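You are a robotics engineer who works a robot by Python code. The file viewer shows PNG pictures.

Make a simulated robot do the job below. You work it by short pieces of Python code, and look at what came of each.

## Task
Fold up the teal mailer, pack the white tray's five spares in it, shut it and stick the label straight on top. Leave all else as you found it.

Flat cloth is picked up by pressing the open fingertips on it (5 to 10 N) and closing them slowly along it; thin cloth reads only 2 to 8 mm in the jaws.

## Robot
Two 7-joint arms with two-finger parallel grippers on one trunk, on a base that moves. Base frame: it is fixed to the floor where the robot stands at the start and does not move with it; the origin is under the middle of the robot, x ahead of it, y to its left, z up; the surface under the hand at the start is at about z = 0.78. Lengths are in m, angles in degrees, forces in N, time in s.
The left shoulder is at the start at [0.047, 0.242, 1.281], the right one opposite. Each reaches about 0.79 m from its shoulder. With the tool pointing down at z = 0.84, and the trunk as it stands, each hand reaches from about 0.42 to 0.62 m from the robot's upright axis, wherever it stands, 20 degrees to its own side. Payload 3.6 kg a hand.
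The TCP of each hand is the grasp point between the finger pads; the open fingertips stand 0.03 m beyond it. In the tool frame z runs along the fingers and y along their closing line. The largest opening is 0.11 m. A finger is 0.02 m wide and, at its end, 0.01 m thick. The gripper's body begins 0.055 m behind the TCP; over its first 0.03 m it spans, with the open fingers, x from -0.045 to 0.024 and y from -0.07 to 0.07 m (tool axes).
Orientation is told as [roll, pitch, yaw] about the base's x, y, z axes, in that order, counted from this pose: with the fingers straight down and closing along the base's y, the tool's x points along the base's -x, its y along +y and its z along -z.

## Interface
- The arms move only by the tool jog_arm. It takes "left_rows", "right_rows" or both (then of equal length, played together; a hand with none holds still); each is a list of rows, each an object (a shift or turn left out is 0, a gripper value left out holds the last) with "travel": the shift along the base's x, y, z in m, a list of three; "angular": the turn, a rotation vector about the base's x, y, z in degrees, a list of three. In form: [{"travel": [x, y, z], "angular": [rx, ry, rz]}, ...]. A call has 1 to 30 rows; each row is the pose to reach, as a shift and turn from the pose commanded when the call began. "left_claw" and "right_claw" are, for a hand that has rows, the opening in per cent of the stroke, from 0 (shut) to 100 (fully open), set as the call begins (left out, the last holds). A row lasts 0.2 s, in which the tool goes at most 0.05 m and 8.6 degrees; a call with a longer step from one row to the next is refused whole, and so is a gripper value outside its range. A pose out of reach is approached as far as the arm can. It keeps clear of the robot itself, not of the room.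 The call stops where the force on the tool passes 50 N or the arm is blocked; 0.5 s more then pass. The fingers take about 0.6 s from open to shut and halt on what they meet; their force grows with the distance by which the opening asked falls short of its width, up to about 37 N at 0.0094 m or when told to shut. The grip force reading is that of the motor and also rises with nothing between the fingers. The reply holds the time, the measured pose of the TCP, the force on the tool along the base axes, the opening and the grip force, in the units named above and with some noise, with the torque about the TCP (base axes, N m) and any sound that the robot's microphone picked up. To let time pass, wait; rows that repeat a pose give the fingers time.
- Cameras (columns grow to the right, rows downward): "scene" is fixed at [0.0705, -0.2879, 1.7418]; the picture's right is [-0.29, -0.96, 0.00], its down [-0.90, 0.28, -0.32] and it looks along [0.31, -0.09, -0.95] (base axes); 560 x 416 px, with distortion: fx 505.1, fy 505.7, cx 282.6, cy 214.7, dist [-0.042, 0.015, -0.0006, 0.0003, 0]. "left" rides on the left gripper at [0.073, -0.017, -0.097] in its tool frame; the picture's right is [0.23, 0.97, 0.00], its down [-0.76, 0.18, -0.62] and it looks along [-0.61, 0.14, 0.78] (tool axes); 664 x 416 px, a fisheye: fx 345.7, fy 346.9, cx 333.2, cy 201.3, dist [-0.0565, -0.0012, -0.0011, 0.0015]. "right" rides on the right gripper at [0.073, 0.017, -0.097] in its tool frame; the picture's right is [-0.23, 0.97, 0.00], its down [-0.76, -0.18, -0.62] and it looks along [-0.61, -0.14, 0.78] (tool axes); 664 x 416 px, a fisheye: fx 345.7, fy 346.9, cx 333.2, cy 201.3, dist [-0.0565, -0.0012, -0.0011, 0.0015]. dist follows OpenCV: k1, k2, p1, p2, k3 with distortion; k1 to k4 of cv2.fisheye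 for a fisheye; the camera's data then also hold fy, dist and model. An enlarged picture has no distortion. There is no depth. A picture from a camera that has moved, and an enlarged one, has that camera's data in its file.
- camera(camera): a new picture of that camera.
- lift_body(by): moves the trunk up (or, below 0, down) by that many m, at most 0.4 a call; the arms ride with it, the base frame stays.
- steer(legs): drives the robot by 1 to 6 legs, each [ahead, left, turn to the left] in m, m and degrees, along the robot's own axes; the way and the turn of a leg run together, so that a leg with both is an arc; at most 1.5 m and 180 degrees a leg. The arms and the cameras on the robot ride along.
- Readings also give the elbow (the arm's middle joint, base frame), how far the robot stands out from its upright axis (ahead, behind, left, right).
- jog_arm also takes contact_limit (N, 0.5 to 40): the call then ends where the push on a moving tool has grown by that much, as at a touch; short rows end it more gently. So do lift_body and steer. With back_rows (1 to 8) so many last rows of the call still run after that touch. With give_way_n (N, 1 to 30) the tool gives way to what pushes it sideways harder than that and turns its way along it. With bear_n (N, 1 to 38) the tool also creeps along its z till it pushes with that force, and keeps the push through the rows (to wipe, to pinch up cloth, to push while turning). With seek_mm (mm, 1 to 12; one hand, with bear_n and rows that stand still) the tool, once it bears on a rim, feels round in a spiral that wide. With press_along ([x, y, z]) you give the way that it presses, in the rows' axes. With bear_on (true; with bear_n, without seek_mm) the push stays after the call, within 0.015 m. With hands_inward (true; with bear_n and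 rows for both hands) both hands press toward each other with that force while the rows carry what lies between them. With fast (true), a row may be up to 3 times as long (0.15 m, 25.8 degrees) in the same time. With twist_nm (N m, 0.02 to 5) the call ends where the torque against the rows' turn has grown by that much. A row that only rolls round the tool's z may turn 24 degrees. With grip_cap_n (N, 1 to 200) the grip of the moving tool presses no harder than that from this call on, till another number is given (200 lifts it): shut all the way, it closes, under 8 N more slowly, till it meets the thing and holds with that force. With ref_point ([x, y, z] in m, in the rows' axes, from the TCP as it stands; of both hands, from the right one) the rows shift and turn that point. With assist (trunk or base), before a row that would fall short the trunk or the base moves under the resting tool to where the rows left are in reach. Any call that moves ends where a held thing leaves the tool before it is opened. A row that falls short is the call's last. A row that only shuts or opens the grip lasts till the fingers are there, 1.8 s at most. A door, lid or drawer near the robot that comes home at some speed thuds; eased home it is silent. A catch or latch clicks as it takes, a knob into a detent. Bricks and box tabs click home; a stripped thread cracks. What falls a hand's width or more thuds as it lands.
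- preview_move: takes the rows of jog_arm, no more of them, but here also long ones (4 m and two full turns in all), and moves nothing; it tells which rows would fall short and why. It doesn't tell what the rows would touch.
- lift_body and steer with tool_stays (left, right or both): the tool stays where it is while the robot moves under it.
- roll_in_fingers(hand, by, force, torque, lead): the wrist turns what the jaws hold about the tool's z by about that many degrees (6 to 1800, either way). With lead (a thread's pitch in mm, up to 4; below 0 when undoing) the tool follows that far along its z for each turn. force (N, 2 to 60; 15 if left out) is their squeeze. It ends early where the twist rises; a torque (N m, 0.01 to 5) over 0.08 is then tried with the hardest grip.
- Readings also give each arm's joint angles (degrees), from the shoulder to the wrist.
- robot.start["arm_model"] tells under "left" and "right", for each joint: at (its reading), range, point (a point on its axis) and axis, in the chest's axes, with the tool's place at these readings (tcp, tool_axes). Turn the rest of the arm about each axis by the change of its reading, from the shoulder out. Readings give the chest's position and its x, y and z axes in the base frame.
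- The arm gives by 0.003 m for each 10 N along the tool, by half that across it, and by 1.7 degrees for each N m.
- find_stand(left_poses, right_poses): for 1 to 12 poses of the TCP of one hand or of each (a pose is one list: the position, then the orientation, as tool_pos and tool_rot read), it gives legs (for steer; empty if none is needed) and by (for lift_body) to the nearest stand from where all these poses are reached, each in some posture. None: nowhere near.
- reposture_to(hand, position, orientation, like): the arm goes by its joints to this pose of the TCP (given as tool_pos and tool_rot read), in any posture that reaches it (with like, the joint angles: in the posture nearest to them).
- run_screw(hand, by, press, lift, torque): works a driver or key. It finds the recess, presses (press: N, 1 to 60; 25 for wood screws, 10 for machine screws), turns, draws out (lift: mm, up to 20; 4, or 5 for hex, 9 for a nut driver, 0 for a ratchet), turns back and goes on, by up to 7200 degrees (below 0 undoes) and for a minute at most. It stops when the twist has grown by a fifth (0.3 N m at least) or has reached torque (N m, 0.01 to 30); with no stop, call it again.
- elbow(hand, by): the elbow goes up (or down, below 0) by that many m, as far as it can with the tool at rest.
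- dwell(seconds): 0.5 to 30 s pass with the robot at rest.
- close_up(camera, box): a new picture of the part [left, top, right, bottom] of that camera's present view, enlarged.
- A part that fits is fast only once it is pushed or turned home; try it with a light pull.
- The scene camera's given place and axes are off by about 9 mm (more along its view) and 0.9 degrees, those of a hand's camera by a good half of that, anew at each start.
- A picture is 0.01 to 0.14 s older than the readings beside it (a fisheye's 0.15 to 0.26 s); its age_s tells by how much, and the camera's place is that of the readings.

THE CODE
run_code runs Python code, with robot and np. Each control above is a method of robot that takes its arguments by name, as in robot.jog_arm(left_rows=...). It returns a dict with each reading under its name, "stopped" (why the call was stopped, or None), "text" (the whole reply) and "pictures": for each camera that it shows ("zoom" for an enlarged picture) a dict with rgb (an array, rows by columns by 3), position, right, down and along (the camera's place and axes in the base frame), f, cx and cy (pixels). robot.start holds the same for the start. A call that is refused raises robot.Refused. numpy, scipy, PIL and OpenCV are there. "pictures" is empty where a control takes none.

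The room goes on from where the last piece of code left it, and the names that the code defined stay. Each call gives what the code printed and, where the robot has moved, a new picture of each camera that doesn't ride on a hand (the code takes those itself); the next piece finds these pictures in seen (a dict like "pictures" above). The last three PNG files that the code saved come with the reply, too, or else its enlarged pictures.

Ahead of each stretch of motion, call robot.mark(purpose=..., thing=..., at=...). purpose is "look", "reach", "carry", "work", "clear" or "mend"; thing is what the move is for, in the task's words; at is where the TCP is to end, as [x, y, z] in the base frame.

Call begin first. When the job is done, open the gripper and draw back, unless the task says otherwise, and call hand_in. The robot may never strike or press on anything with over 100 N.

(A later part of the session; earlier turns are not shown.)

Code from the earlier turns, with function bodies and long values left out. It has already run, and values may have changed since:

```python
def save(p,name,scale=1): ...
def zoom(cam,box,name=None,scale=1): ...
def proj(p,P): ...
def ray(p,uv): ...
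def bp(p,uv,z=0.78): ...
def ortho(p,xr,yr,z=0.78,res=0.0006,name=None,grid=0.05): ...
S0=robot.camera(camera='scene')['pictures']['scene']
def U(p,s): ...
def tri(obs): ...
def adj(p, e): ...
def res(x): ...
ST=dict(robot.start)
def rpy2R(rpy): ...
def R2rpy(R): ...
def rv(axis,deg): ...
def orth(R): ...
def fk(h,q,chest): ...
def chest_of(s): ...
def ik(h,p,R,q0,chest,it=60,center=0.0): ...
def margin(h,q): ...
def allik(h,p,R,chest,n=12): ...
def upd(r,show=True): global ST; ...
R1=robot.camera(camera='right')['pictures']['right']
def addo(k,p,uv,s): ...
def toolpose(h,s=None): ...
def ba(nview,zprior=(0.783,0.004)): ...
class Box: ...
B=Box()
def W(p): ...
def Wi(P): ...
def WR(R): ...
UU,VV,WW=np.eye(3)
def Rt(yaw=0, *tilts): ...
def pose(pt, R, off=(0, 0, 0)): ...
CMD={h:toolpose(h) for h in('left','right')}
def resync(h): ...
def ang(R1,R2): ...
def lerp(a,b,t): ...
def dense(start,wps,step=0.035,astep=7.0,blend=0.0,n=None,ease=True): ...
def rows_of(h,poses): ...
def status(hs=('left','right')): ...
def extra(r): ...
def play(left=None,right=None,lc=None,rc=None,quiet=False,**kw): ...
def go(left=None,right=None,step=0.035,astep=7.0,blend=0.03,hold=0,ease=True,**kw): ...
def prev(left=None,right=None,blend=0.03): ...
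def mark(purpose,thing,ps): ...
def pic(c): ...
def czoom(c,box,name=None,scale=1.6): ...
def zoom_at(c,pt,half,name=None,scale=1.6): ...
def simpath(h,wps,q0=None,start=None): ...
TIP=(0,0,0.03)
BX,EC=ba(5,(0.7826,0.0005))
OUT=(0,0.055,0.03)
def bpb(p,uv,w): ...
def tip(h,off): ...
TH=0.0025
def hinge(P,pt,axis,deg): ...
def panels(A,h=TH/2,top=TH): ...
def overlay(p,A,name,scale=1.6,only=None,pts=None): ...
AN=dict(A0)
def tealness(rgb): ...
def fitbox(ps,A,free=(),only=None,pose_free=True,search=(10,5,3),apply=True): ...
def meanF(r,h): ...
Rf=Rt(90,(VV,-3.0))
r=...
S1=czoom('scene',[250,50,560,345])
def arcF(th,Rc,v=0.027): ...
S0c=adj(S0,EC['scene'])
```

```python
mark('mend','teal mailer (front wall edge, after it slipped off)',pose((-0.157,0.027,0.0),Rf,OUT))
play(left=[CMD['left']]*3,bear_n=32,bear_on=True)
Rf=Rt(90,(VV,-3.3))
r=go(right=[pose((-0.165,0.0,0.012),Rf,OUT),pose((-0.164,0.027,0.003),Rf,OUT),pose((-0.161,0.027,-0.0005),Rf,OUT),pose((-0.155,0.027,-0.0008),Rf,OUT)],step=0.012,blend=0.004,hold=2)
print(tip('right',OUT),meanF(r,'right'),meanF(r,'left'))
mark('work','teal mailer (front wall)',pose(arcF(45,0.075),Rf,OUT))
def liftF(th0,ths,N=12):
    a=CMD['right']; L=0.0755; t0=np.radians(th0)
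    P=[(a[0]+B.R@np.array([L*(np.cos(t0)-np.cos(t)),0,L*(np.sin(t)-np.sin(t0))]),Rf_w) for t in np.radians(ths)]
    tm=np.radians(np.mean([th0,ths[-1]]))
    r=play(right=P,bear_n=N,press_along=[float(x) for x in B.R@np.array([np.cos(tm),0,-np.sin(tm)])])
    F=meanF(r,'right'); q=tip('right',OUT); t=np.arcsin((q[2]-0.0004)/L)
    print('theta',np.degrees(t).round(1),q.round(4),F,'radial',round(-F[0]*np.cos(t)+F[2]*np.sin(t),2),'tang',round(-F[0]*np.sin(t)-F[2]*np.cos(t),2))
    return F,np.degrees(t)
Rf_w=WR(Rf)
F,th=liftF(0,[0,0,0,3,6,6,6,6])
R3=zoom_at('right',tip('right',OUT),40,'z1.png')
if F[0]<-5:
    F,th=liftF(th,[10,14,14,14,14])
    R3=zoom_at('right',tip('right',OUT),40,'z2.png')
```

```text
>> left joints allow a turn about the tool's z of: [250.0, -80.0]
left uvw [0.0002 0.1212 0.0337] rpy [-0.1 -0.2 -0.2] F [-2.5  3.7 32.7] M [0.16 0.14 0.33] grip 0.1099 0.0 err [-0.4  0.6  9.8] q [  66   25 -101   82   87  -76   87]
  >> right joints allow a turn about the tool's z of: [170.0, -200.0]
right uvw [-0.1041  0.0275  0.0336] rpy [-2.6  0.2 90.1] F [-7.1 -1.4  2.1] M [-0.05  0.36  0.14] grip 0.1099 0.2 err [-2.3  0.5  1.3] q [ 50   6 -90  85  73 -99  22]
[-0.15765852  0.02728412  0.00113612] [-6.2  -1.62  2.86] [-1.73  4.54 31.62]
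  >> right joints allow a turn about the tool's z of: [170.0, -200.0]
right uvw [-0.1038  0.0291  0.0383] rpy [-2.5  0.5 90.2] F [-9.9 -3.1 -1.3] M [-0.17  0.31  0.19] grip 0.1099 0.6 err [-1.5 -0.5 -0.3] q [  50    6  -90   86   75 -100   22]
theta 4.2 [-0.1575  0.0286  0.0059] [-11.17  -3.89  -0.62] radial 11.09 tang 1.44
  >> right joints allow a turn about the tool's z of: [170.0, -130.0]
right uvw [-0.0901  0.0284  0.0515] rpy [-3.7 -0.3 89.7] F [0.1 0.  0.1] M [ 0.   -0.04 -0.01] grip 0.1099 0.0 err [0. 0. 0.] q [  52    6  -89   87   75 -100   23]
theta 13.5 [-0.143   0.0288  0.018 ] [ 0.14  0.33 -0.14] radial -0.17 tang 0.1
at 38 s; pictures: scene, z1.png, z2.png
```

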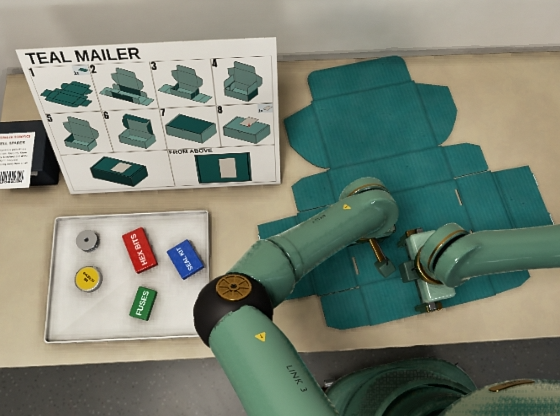

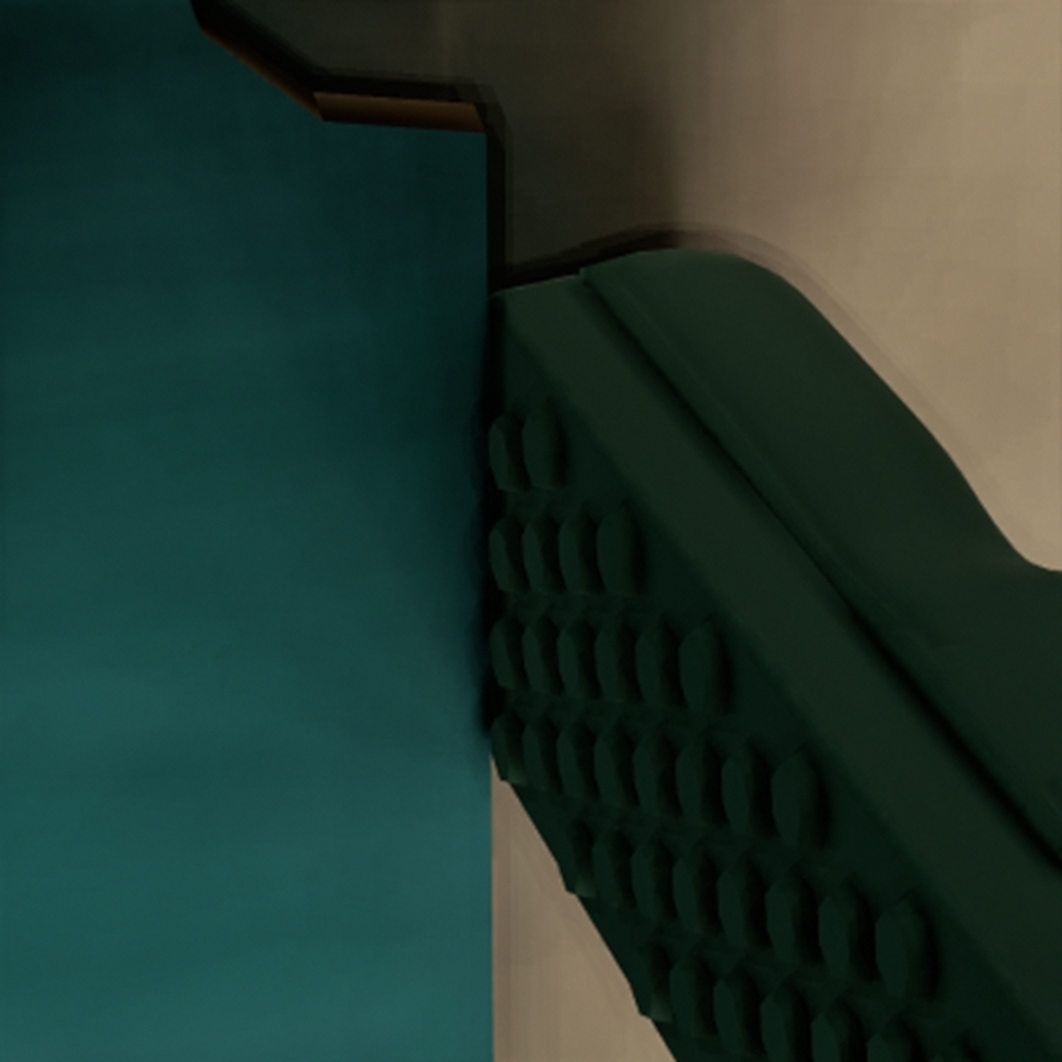

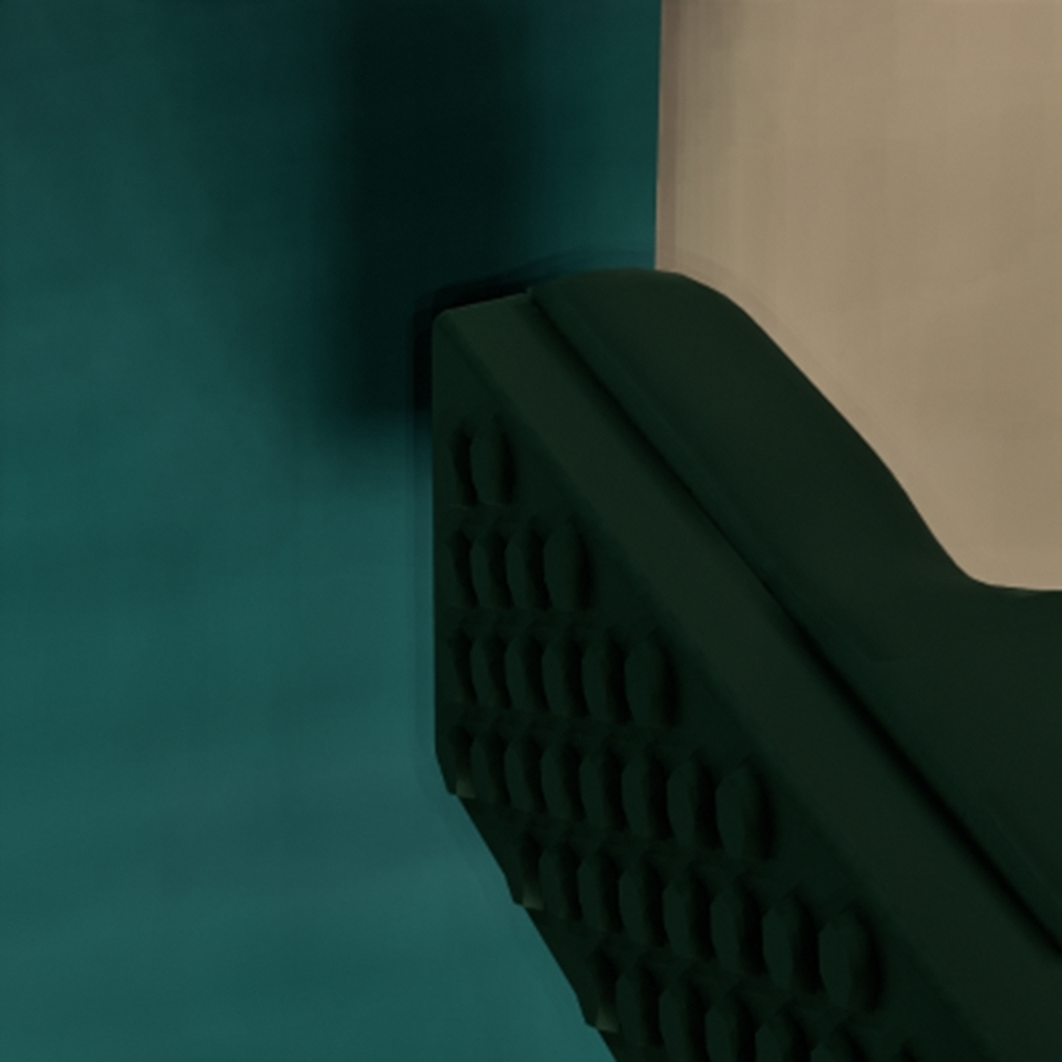

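```python
S1=czoom('scene',[250,50,560,345]); fitbox([S1],AN)
Rw=Rt(90,(VV,-20))
for tau in (20,):
    Rw=Rt(90,(VV,-tau))
    prev(right=[pose((-0.20,-0.04,0.03),Rt(90,(VV,-10)),OUT),pose((-0.26,-0.04,0.01),Rw,OUT),pose((-0.255,-0.04,-0.022),Rw,OUT)],blend=0.02)
Rx=czoom('right',[440,0,664,224],'z1.png'); R2=pic('right'); save(R2,'r.png',1.5)
```

```text
fit du,dv(mm),dyaw [ 2.   -0.12  0.3 ] {} n [250] rms 0.65
preview: right hand would fall short: row 5, 6, 7 (row 5: the arm would meet the robot's body; short by 0.007 m and 1.0 degrees; another posture of the arm reaches the last pose; with assist the robot looks for a place from which the rows are in reach)
at 38 s; pictures: scene, z1.png, r.png
```

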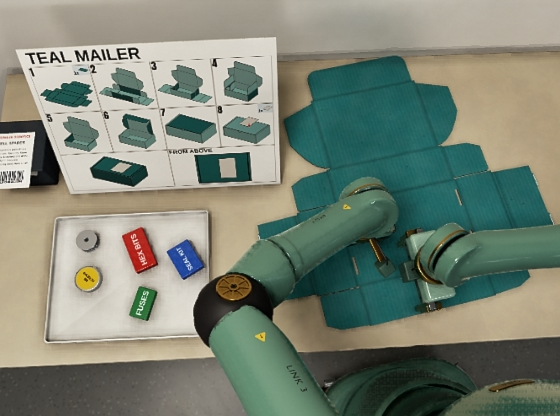

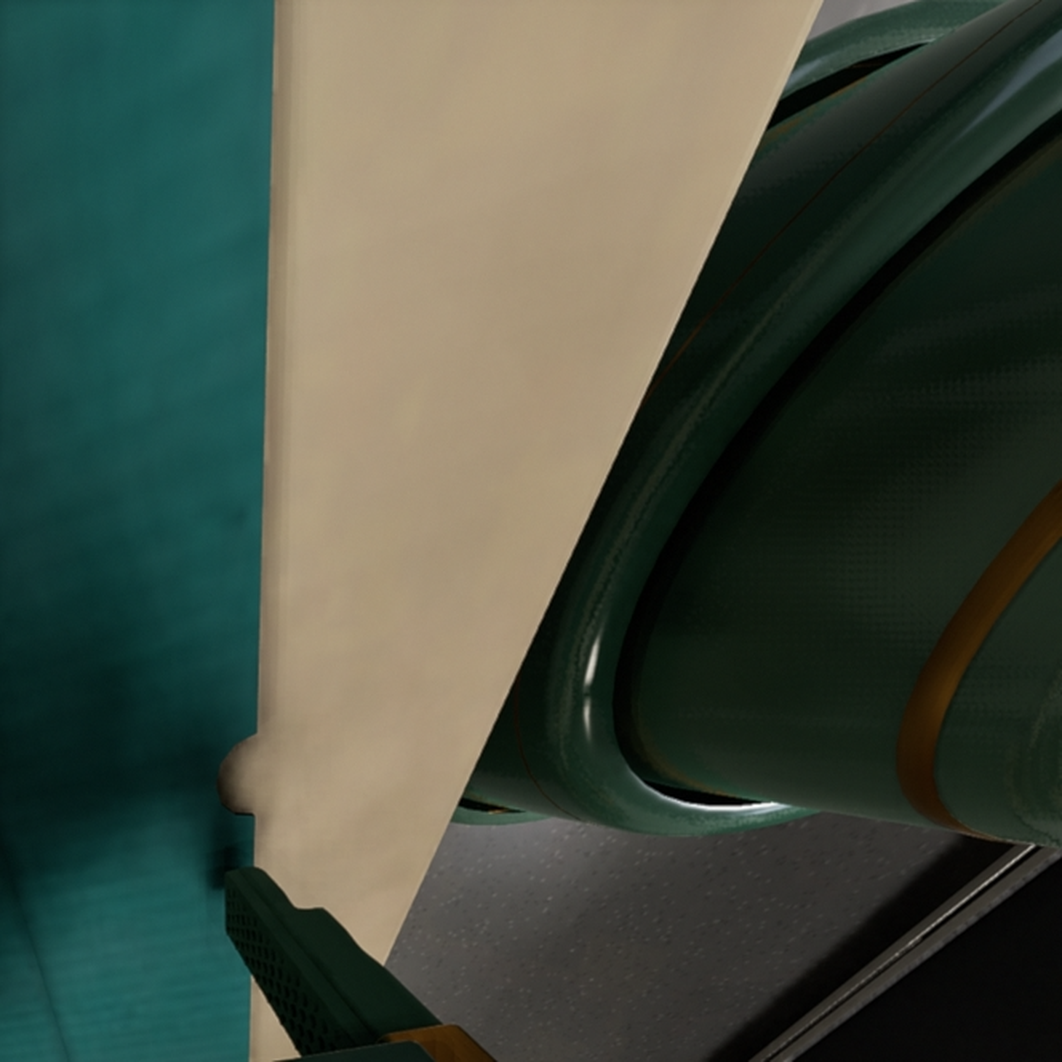

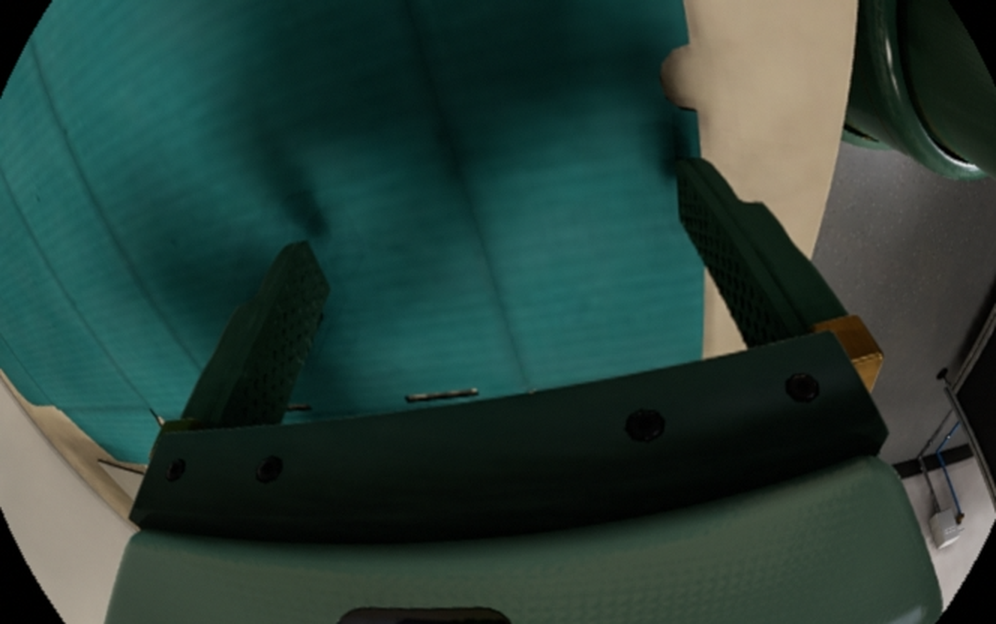

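```python
Rxc=Rx
for uv in [(822,0),(700,270),(560,575),(390,955)]: print(bpb(Rx,U(uv,1.6),0).round(4))
for uv in [(274,10),(260,700)]: print(bpb(Rx,U(uv,1.6),0.0025).round(4))
for tau,lean,v in [(15,0,-0.04),(20,20,-0.04),(20,20,-0.07),(15,15,-0.06),(20,0,-0.1)]:
    Rw=Rt(90,(UU,lean),(VV,-tau)); ue=-0.233+(v+0.027)*0.19
    print(tau,lean,v,Rw[:,2].round(2))
    prev(right=[pose((-0.20,v,0.03),Rw,OUT),pose((ue-0.022,v,0.01),Rw,OUT),pose((ue-0.016,v,-0.02),Rw,OUT)],blend=0.02)
```

```text
[-0.23   -0.0876  0.    ]
[-0.2263 -0.0661  0.    ]
[-0.2194 -0.0281  0.    ]
[-0.2029  0.071   0.    ]
[-0.1549 -0.1062  0.0025]
[-0.1555 -0.0195  0.0025]
15 0 -0.04 [ 0.26  0.   -0.97]
preview: every row is in reach
20 20 -0.04 [ 0.32  0.34 -0.88]
preview: every row is in reach
20 20 -0.07 [ 0.32  0.34 -0.88]
preview: every row is in reach
15 15 -0.06 [ 0.25  0.26 -0.93]
preview: every row is in reach
20 0 -0.1 [ 0.34  0.   -0.94]
preview: every row is in reach
at 38 s; pictures: scene
```

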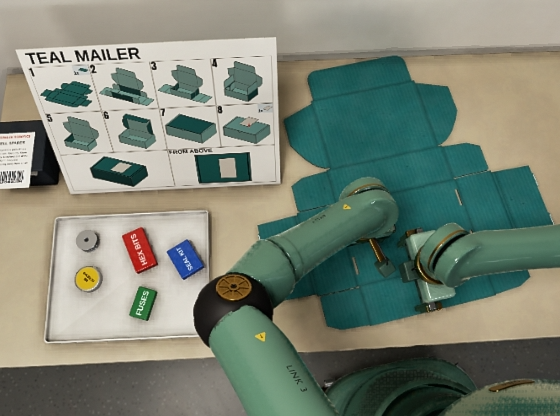

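```python
Rw=Rt(90,(UU,12),(VV,-18))
hk=pose((-0.245,-0.04,-0.02),Rw,OUT)
mark('reach','teal mailer (front wall, from below at the table edge)',hk)
go(right=[pose((-0.20,-0.03,0.025),Rt(90,(UU,8),(VV,-12)),OUT),pose((-0.25,-0.04,0.015),Rw,OUT),hk],blend=0.015,step=0.025)
a=CMD['left']
end=(a[0]+B.R@np.array([-0.086,0,0]),a[1])
mark('carry','teal mailer (slide it to the table edge)',end)
r=play(left=[a,a]+dense(a,[end],step=0.012),bear_n=10,bear_on=True)
B.o=B.o+B.R@np.array([-0.086,0,0])
S1=czoom('scene',[250,70,560,380]); fitbox([S1],AN,search=(14,6,3)); overlay(S1,AN,'z1.png',2); status()
R2=pic('right'); overlay(R2,AN,'r.png',1.5)
```

```text
>> right joints allow a turn about the tool's z of: [210.0, -250.0]
right uvw [-0.2015 -0.0459  0.0239] rpy [-18.7 -11.4  93.8] F [ 0.4 -0.4  0.9] M [-0.05 -0.   -0.03] grip 0.1099 0.0 err [ 0.3  0.3 -1. ] q [ 37  29 -99 117  34 -87  32]
  >> left joints allow a turn about the tool's z of: [280.0, -70.0]
left uvw [-0.0884  0.1214  0.0335] rpy [ 0.  -0.4 -1.1] F [ 3.6  0.2 10.2] M [-0.01 -0.01 -0.03] grip 0.1099 0.1 err [0.5 0.  3.1] q [  63   31 -105  101   77  -80  104]
fit du,dv(mm),dyaw [-26.15  -1.14   2.66] {} n [44] rms 1.11
left uvw [0.0294 0.1213 0.0335] rpy [-0.  -0.4 -3.7] F [ 3.6  0.  10.2] M [-0.01 -0.01 -0.03] grip 0.1099 0.1 err [0.5 0.  3.1] q [  63   31 -105  101   77  -80  104]
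right uvw [-0.09   -0.0418  0.0242] rpy [-18.6 -11.5  91.2] F [-0.3 -0.3  0. ] M [0.02 0.04 0.  ] grip 0.1099 0.0 err [ 1.6 -0.9 -0.7] q [ 38  29 -99 117  34 -87  32]
at 42 s; pictures: scene, z1.png, r.png
```

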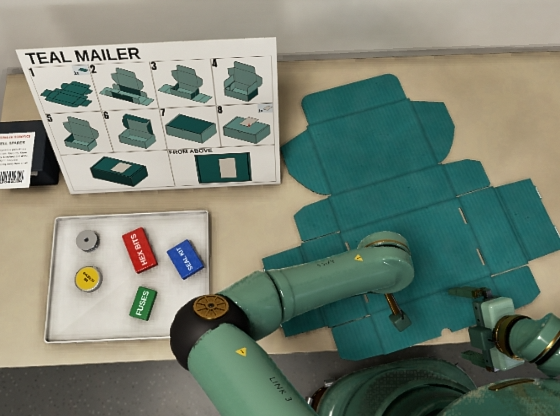

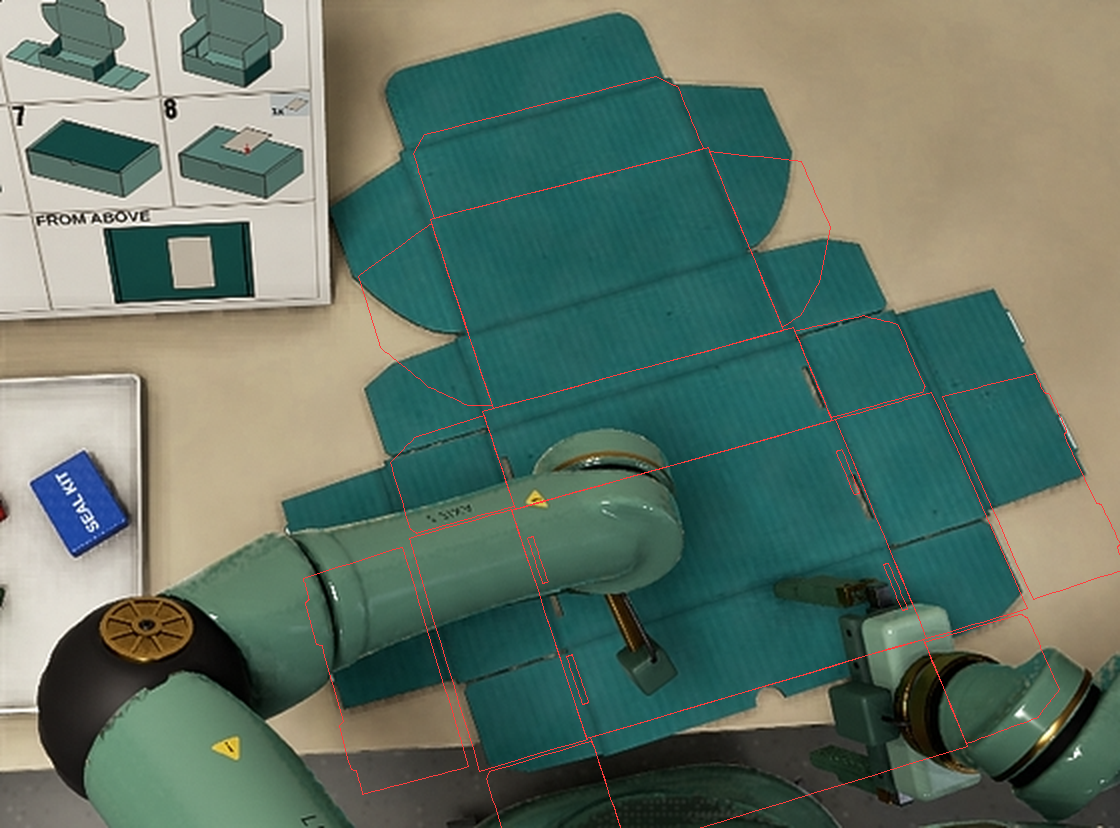

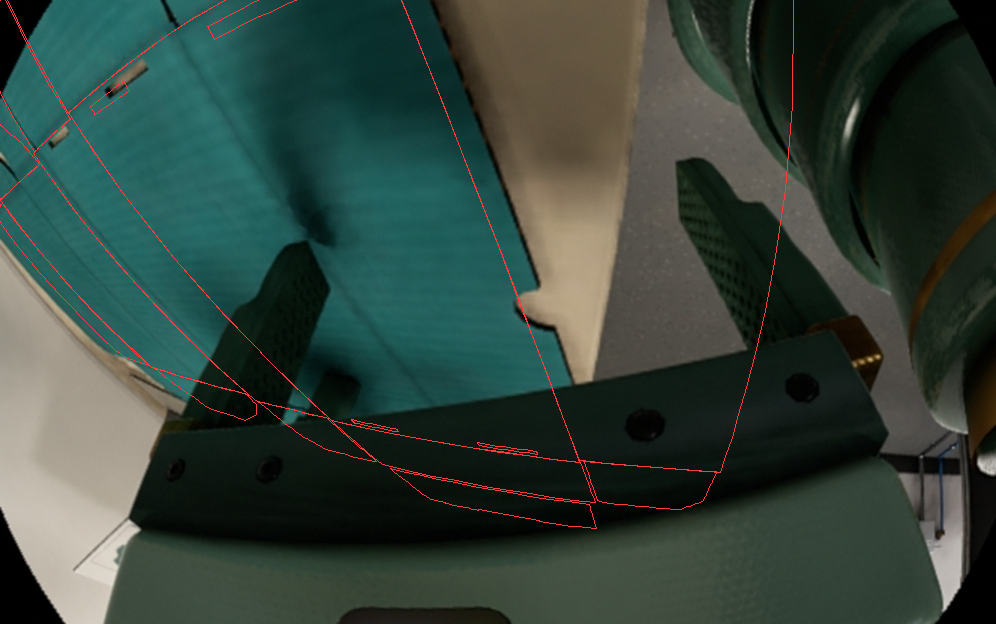

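```python
def setpose(p,pairs,w=TH):
    # pairs: ((u,v) in model, pixel)
    M=np.array([m for m,_ in pairs]); Q=np.array([bp(p,uv,B.o[2]+w)[:2] for _,uv in pairs])
    m=M.mean(0); q=Q.mean(0); H=(M-m).T@(Q-q); a=np.arctan2(H[0,1]-H[1,0],H[0,0]+H[1,1])
    B.R=rv(WW,np.degrees(a)); B.o=np.r_[q-B.R[:2,:2]@m,B.o[2]]
def binfo(): print('box at',B.o.round(4),'yaw',np.degrees(np.arctan2(B.R[1,0],B.R[0,0])).round(2))
setpose(S1,[((0.0767,-0.2855),U((992,290),2)),((-0.0767,-0.2855),U((1084,474),2)),((0.0767,0.2855),U((283,501),2)),((-0.0767,0.2855),U((342,709),2))])
fitbox([S1],AN); binfo(); overlay(S1,AN,'z1.png',2); status()
czoom('scene',[245,115,335,205],'z2.png',2)
R2=pic('right'); overlay(R2,AN,'r.png',1.5)
for uv in [(643,20),(622,200),(597,380)]: print(bpb(R2,U(uv,1.5),0).round(4))
for uv in [(440,15),(535,280),(570,380)]: print(bpb(R2,U(uv,1.5),0.0025).round(4))
print(tip('right',OUT))
```

```text
fit du,dv(mm),dyaw [-0.23 -0.31  0.03] {} n [242] rms 0.65
box at [ 0.2229 -0.6088  0.78  ] yaw -0.93
left uvw [-0.0325  0.1225  0.0335] rpy [ 0.  -0.4 -5.1] F [ 3.6 -0.  10.2] M [-0.01 -0.01 -0.03] grip 0.1099 0.1 err [ 0.5 -0.   3.1] q [  63   31 -105  101   77  -80  104]
right uvw [-0.1557 -0.0377  0.0242] rpy [-18.6 -11.5  89.8] F [-0.3 -0.3  0. ] M [0.02 0.04 0.  ] grip 0.1099 0.0 err [ 1.6 -1.  -0.7] q [ 38  29 -99 117  34 -87  32]
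[-0.1969 -0.0913  0.    ]
[-0.1853 -0.0448  0.    ]
[-0.1657  0.0437  0.    ]
[-0.1577 -0.0998  0.0025]
[-0.1563 -0.0173  0.0025]
[-0.156   0.0406  0.0025]
[-0.19827963 -0.02845333 -0.02085284]
at 42 s; pictures: z1.png, z2.png, r.png
```

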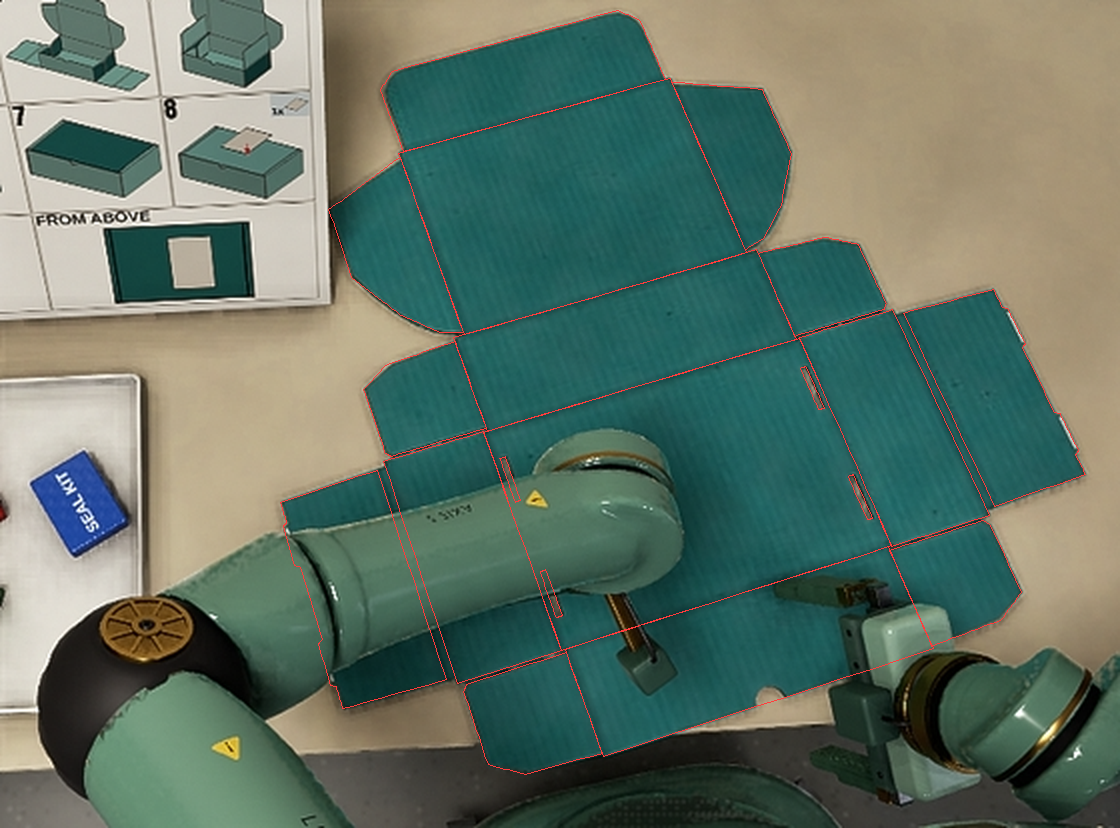

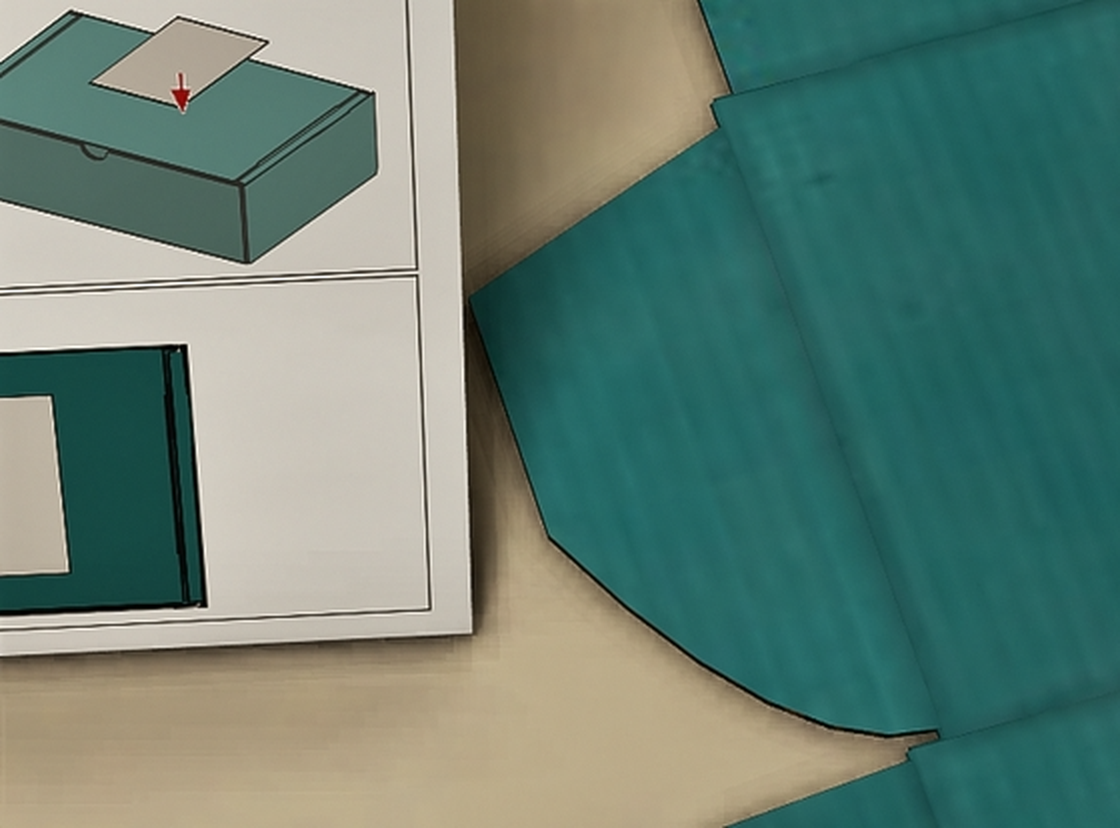

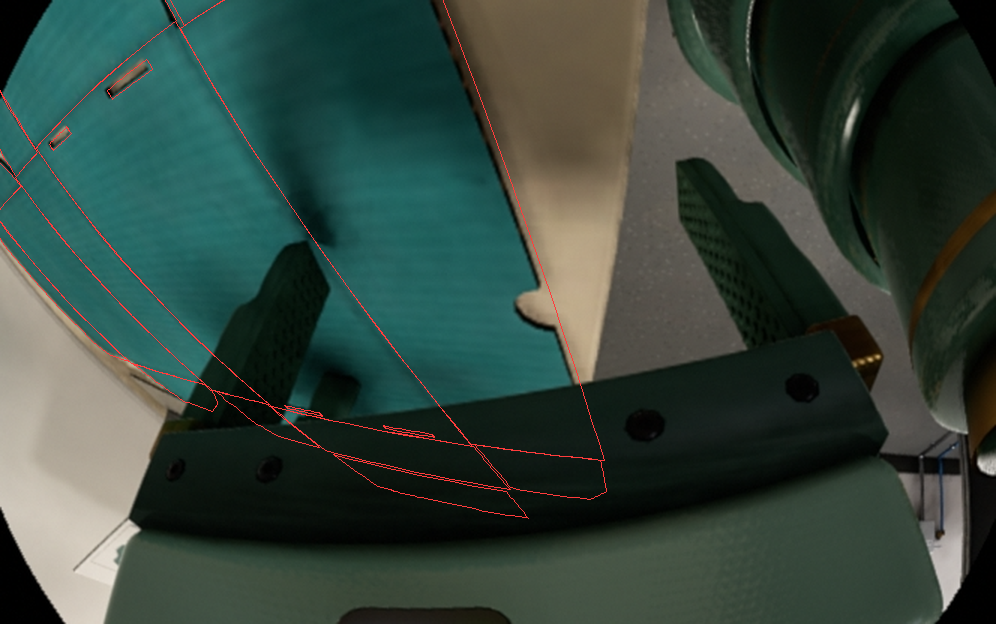

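```python
INN=(0,-0.055,0.03)
Rh=Rt(90,(VV,5))
p0=pose((0.086,-0.245,-0.0008),Rh,INN)
wps=[pose((-0.195,-0.04,0.025),Rt(90,(UU,10),(VV,-14)),OUT),pose((0.06,-0.22,0.035),Rh,INN),pose((0.088,-0.245,0.012),Rh,INN),p0]
simpath('right',wps)
mark('reach','teal mailer (far edge of its right flap)',p0)
r=go(right=wps,blend=0.02,hold=2)
print(tip('right',INN),meanF(r,'right'))
R3=zoom_at('right',tip('right',INN),70,'z1.png')
```

```text
right end q [ 51.  35. -74.  78.  88. -92. -26.] worst err 0.0000 min margin 21 elbow [-0.18 -0.39  0.32]
  >> right joints allow a turn about the tool's z of: [200.0, -140.0]
right uvw [ 0.0365 -0.2432  0.0354] rpy [ 4.5 -0.4 90. ] F [-1.   0.4  4.5] M [-0.02 -0.24  0.02] grip 0.1097 0.1 err [2.7 1.8 1.5] q [ 60  36 -88  78  93 -83 -26]
[ 0.08900215 -0.24296803  0.00117806] [-1.65  0.76  5.14]
at 45 s; pictures: scene, z1.png
```

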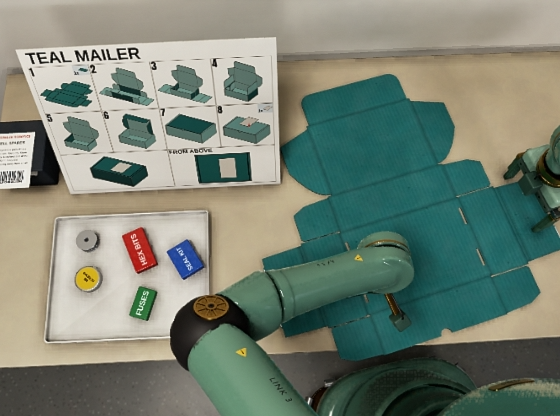

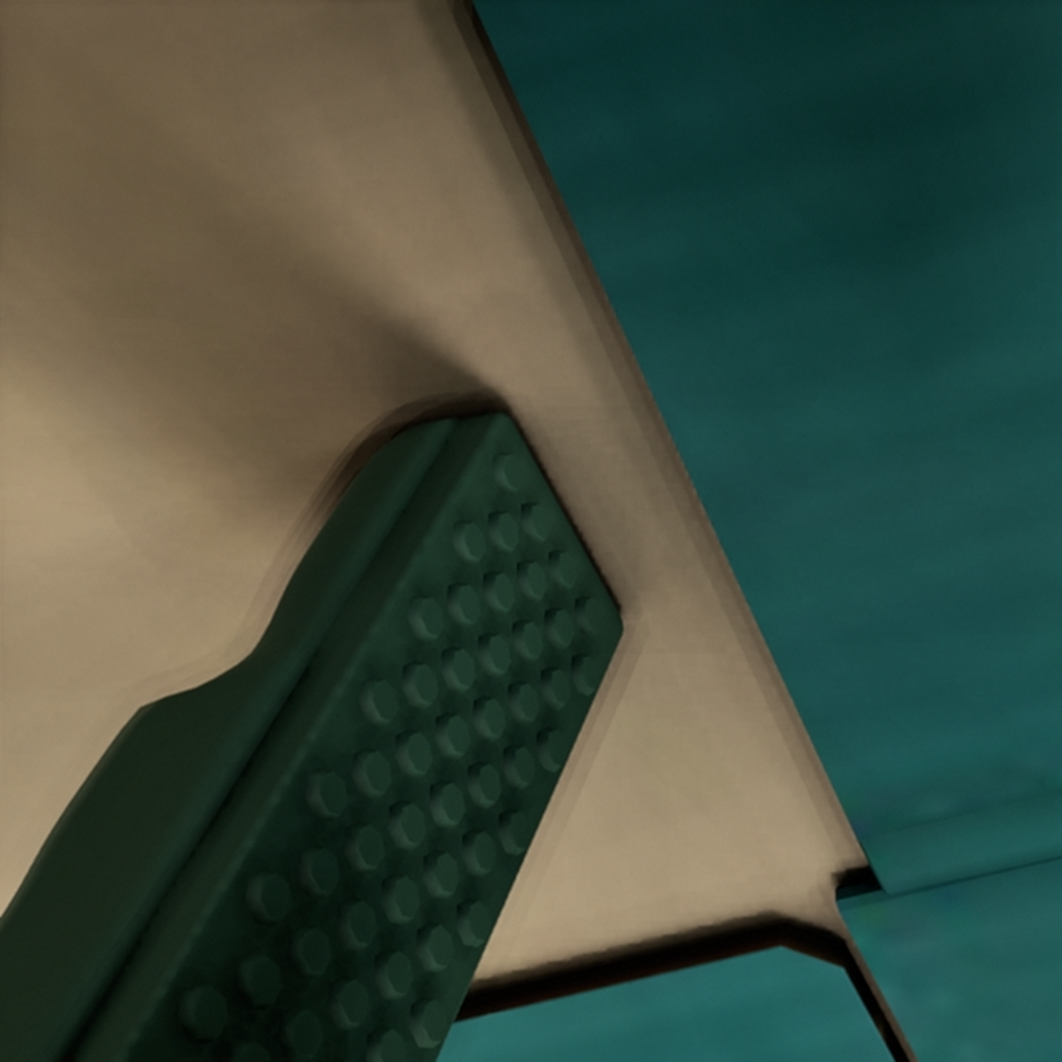

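```python
piv=np.array([-0.0325,0.1225,0]); q0=np.array([0.0755,-0.245,0.0])
wps=[pose(piv+rv(WW,-a)@(q0-piv),rv(WW,-a)@Rh,INN) for a in np.linspace(0,15.5,6)]
mark('carry','teal mailer (swing it over the table edge)',wps[-1])
r=go(right=wps,blend=0,step=0.012)
Rr=rv(WW,-15.5); B.o=W(piv-Rr@piv); B.R=B.R@Rr
S1=czoom('scene',[250,70,560,380]); save(S1,'z1.png',2); status()
R2=pic('right'); overlay(R2,AN,'r.png',1.5)
```

```text
>> right joints allow a turn about the tool's z of: [170.0, -170.0]
right uvw [-0.0748 -0.2473  0.0357] rpy [ 4.5 -0.3 74.4] F [ 3.1 -0.4  1.6] M [-0.07 -0.18 -0.02] grip 0.1099 0.0 err [ 2.1 -0.7  1. ] q [ 53  51 -90 104  82 -80   2]
left uvw [-0.0351  0.1227  0.0341] rpy [-0.1 -0.1 10. ] F [-1.3 -1.2  9.8] M [ 0.1   0.05 -0.26] grip 0.11 0.1 err [-2.   0.3  3.7] q [  63   31 -105  102   78  -80  104]
right uvw [ 0.0255 -0.2451  0.0357] rpy [ 4.5 -0.3 89.9] F [3.1 0.4 1.6] M [-0.02 -0.19 -0.02] grip 0.1099 0.0 err [ 2.2 -0.1  1. ] q [ 53  51 -90 104  82 -80   2]
at 48 s; pictures: scene, z1.png, r.png
```

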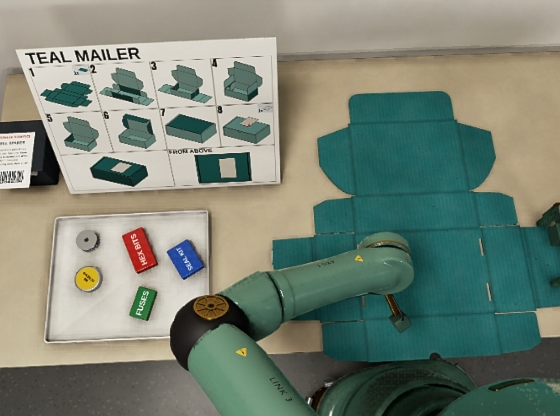

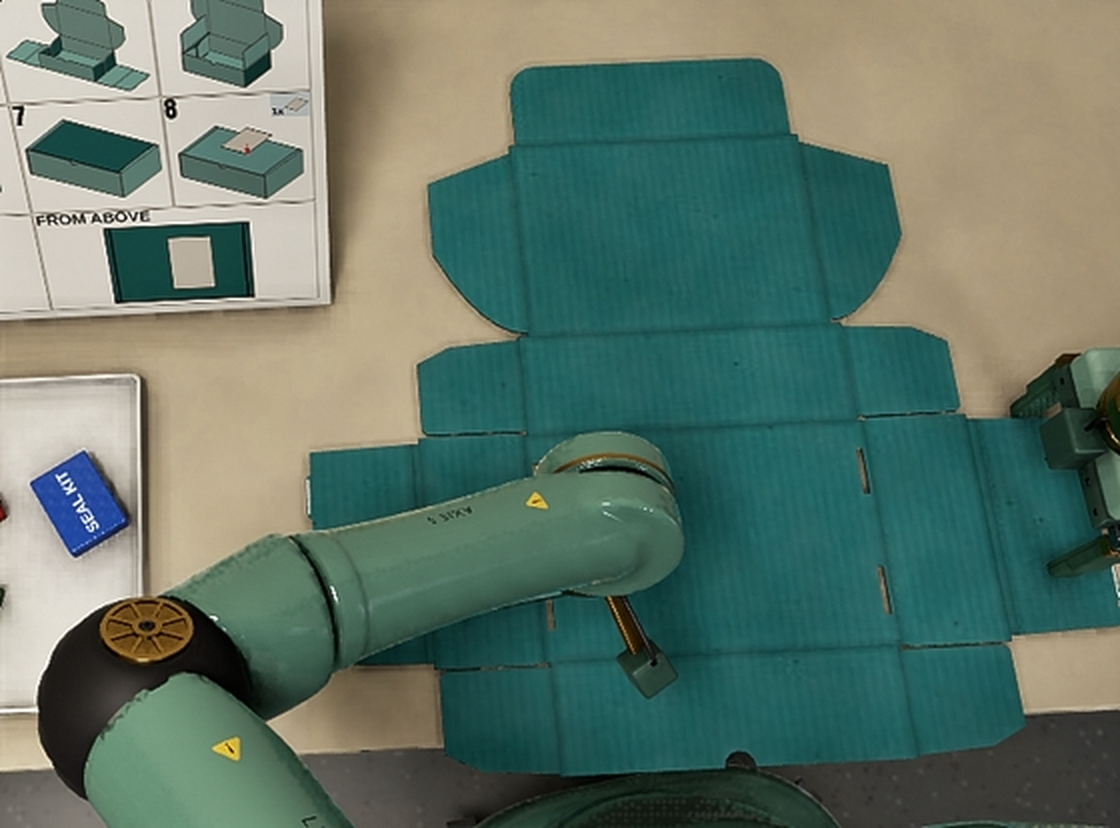

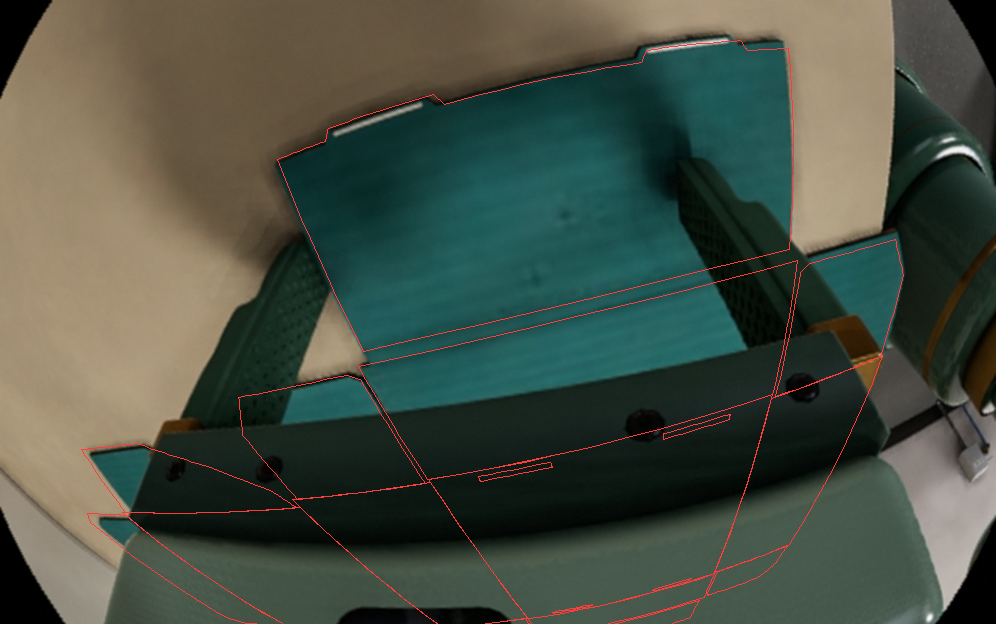

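```python
fitbox([S1],AN,search=(14,6,3)); binfo()
for uv in [(891,20),(890,120),(885,220)]: print(bpb(R2,U(uv,1.5),0).round(4))
TE=[bp(Rx,U(uv,1.6),0.78) for uv in [(822,0),(390,955)]]+[bp(R2,U((890,120),1.5),0.78)]
print([Wi(x).round(4) for x in TE]); print('robot',Wi([-0.1687,-0.5716,0.78]).round(3))
for tau,lean,v in [(20,15,-0.05),(25,20,-0.07),(25,25,-0.09)]:
    Rw=Rt(90,(UU,lean),(VV,-tau))
    print(tau,lean,v)
    prev(right=[pose((0.08,-0.245,0.03),Rh,INN),pose((-0.17,v-0.02,0.03),Rw,OUT),pose((-0.172,v,0.0),Rw,OUT),pose((-0.158,v,-0.024),Rw,OUT)],blend=0.02)
```

```text
fit du,dv(mm),dyaw [-5.77  0.27  1.17] {} n [193] rms 0.65
box at [ 0.1835 -0.6106  0.78  ] yaw -15.26
[-0.1297 -0.2935  0.    ]
[-0.1289 -0.2541  0.    ]
[-0.1328 -0.2089  0.    ]
[array([-0.1262, -0.1082,  0.    ]), array([-0.1279,  0.0527,  0.    ]), array([-0.1289, -0.2541,  0.    ])]
robot [-0.35  -0.055  0.   ]
20 15 -0.05
preview: right hand would fall short: row 8 (row 8: the arm would meet the robot's body; short by 0.029 m and 3.0 degrees; another posture of the arm reaches the last pose; with assist the robot looks for a place from which the rows are in reach)
25 20 -0.07
preview: right hand would fall short: row 8 (row 8: the arm would meet the robot's body; short by 0.014 m and 2.0 degrees; another posture of the arm reaches the last pose; with assist the robot looks for a place from which the rows are in reach)
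25 25 -0.09
preview: every row is in reach
at 48 s; pictures: scene
```

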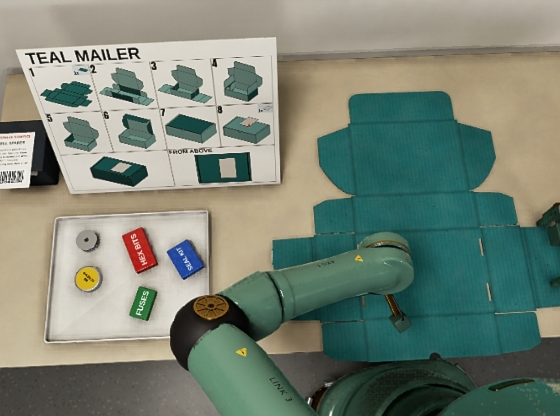

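```python
tau=25; Rw=Rt(90,(UU,25),(VV,-tau)); vF=-0.087
def hookF(th,s):
    t=np.radians(th); ta=np.radians(tau)
    return pose((-0.0835-0.076*np.cos(t)+s*np.sin(ta),vF,0.0005+0.076*np.sin(t)-s*np.cos(ta)),Rw,OUT)
hk=pose((-0.153,vF,-0.025),Rw,OUT)
a=CMD['left']; upL=(a[0]+np.array([0,0,0.016]),a[1])
holdL=pose((0.008,0.062,0.007),Rt(0),TIP)
mark('reach','teal mailer (front wall, from below)',hk)
go(left=[upL,pose((0.008,0.062,0.014),Rt(0),TIP),holdL],right=[pose((0.08,-0.245,0.03),Rh,INN),pose((-0.15,vF-0.03,0.035),Rt(90,(UU,20),(VV,-18)),OUT),pose((-0.168,vF,0.005),Rw,OUT),hk],blend=0.015)
mark('work','teal mailer (hold its floor down)',pose((0.008,0.062,0.003),Rt(0),TIP))
play(left=[holdL]*3,bear_n=30,bear_on=True)
print(tip('right',OUT))
R2=pic('right'); overlay(R2,AN,'r.png',1.5)
```

```text
>> left joints allow a turn about the tool's z of: [270.0, -70.0] | right joints allow a turn about the tool's z of: [240.0, -260.0] | stops so far: 1, the hardest at 55 N | stopped in row 9 (right hand): the force on the tool passed its limit at 55 N (the readings are from after the stop); the commanded pose is now the measured one
STOPPED stopped in row 9 (right hand): the force on the tool passed its limit at 55 N (the readings are from after the stop); the commanded pose is now the measured one
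left uvw [0.0061 0.0645 0.0416] rpy [0.5 0.5 0.2] F [ 0.4 -0.1  0.8] M [0.   0.02 0.01] grip 0.11 0.1 err [0. 0. 0.] q [  65   20 -104   92   84  -84   97]
right uvw [-0.1222 -0.1026  0.0447] rpy [-24.4 -23.3 100.9] F [-4.1  0.2  4.2] M [-0.    0.39  0.06] grip 0.1072 1.6 err [-0.9 -0.3  1.2] q [ 29  43 -98 126  11 -73  36]
  >> left joints allow a turn about the tool's z of: [260.0, -80.0] | stops so far: 1, the hardest at 55 N
left uvw [0.008  0.0625 0.0342] rpy [0.1 0.2 0.2] F [-4.3  7.9 24.3] M [ 0.04  0.21 -0.01] grip 0.1099 0.1 err [-0.6  1.2  7.3] q [  64   19 -103   90   83  -82   95]
[-0.16351432 -0.08972502  0.00512377]
at 51 s; hardest force stop 55 N; pictures: scene, r.png
```

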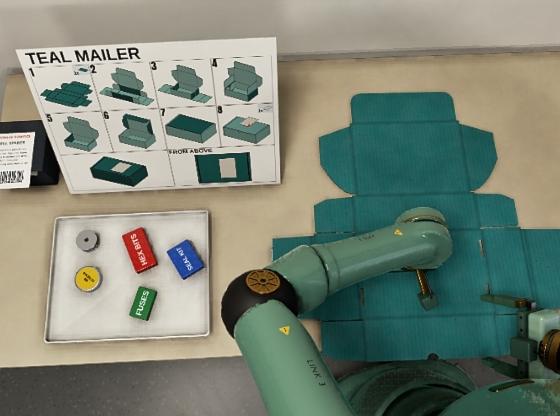

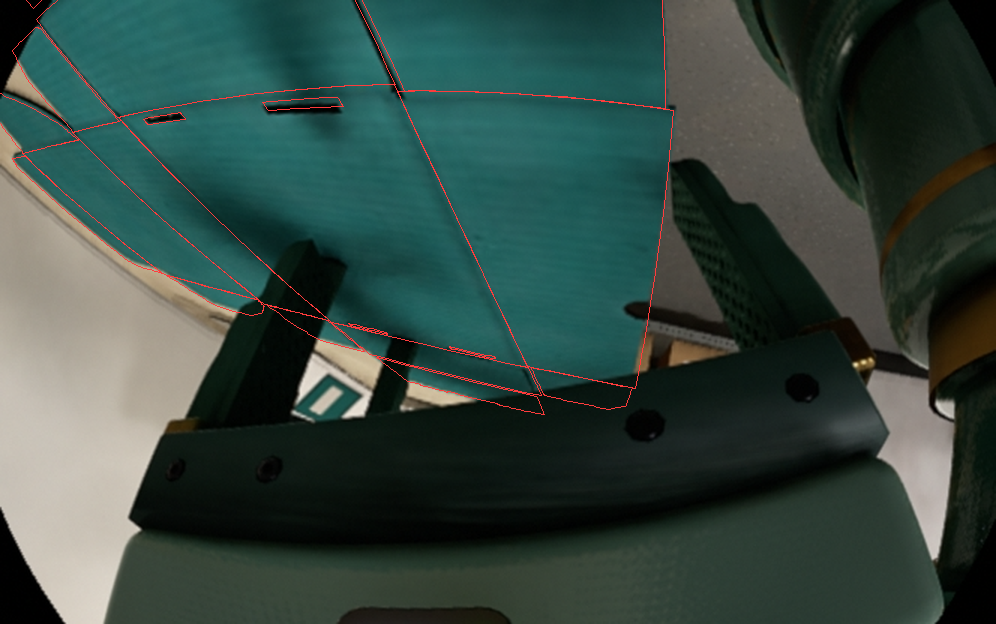

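```python
status(); print(ST.get('right_mean force'),ST['stands out'],ST['chest position'],ST['robot x, y, heading'])
R3=zoom_at('right',tip('right',OUT),70,'z1.png')
czoom('scene',[420,270,560,415],'z2.png',2)
czoom('right',[380,0,664,416],'z3.png')
```

```text
left uvw [0.008  0.0625 0.0342] rpy [0.1 0.2 0.2] F [-4.3  7.9 24.3] M [ 0.04  0.21 -0.01] grip 0.1099 0.1 err [-0.6  1.2  7.3] q [  64   19 -103   90   83  -82   95]
right uvw [-0.1229 -0.1024  0.0511] rpy [-24.6 -23.6 100.9] F [-0.1 -3.8 17.9] M [-0.1   0.7   0.12] grip 0.1063 0.1 err [-1.5 -0.   7.6] q [ 29  44 -98 127  12 -73  36]
[-1.99, -3.24, 15.79] [0.426, 0.292, 0.384, 0.5] [-0.1433, -0.5742, 1.2833] [-0.1687, -0.5715, -6.4]
at 51 s; pictures: z1.png, z2.png, z3.png
```

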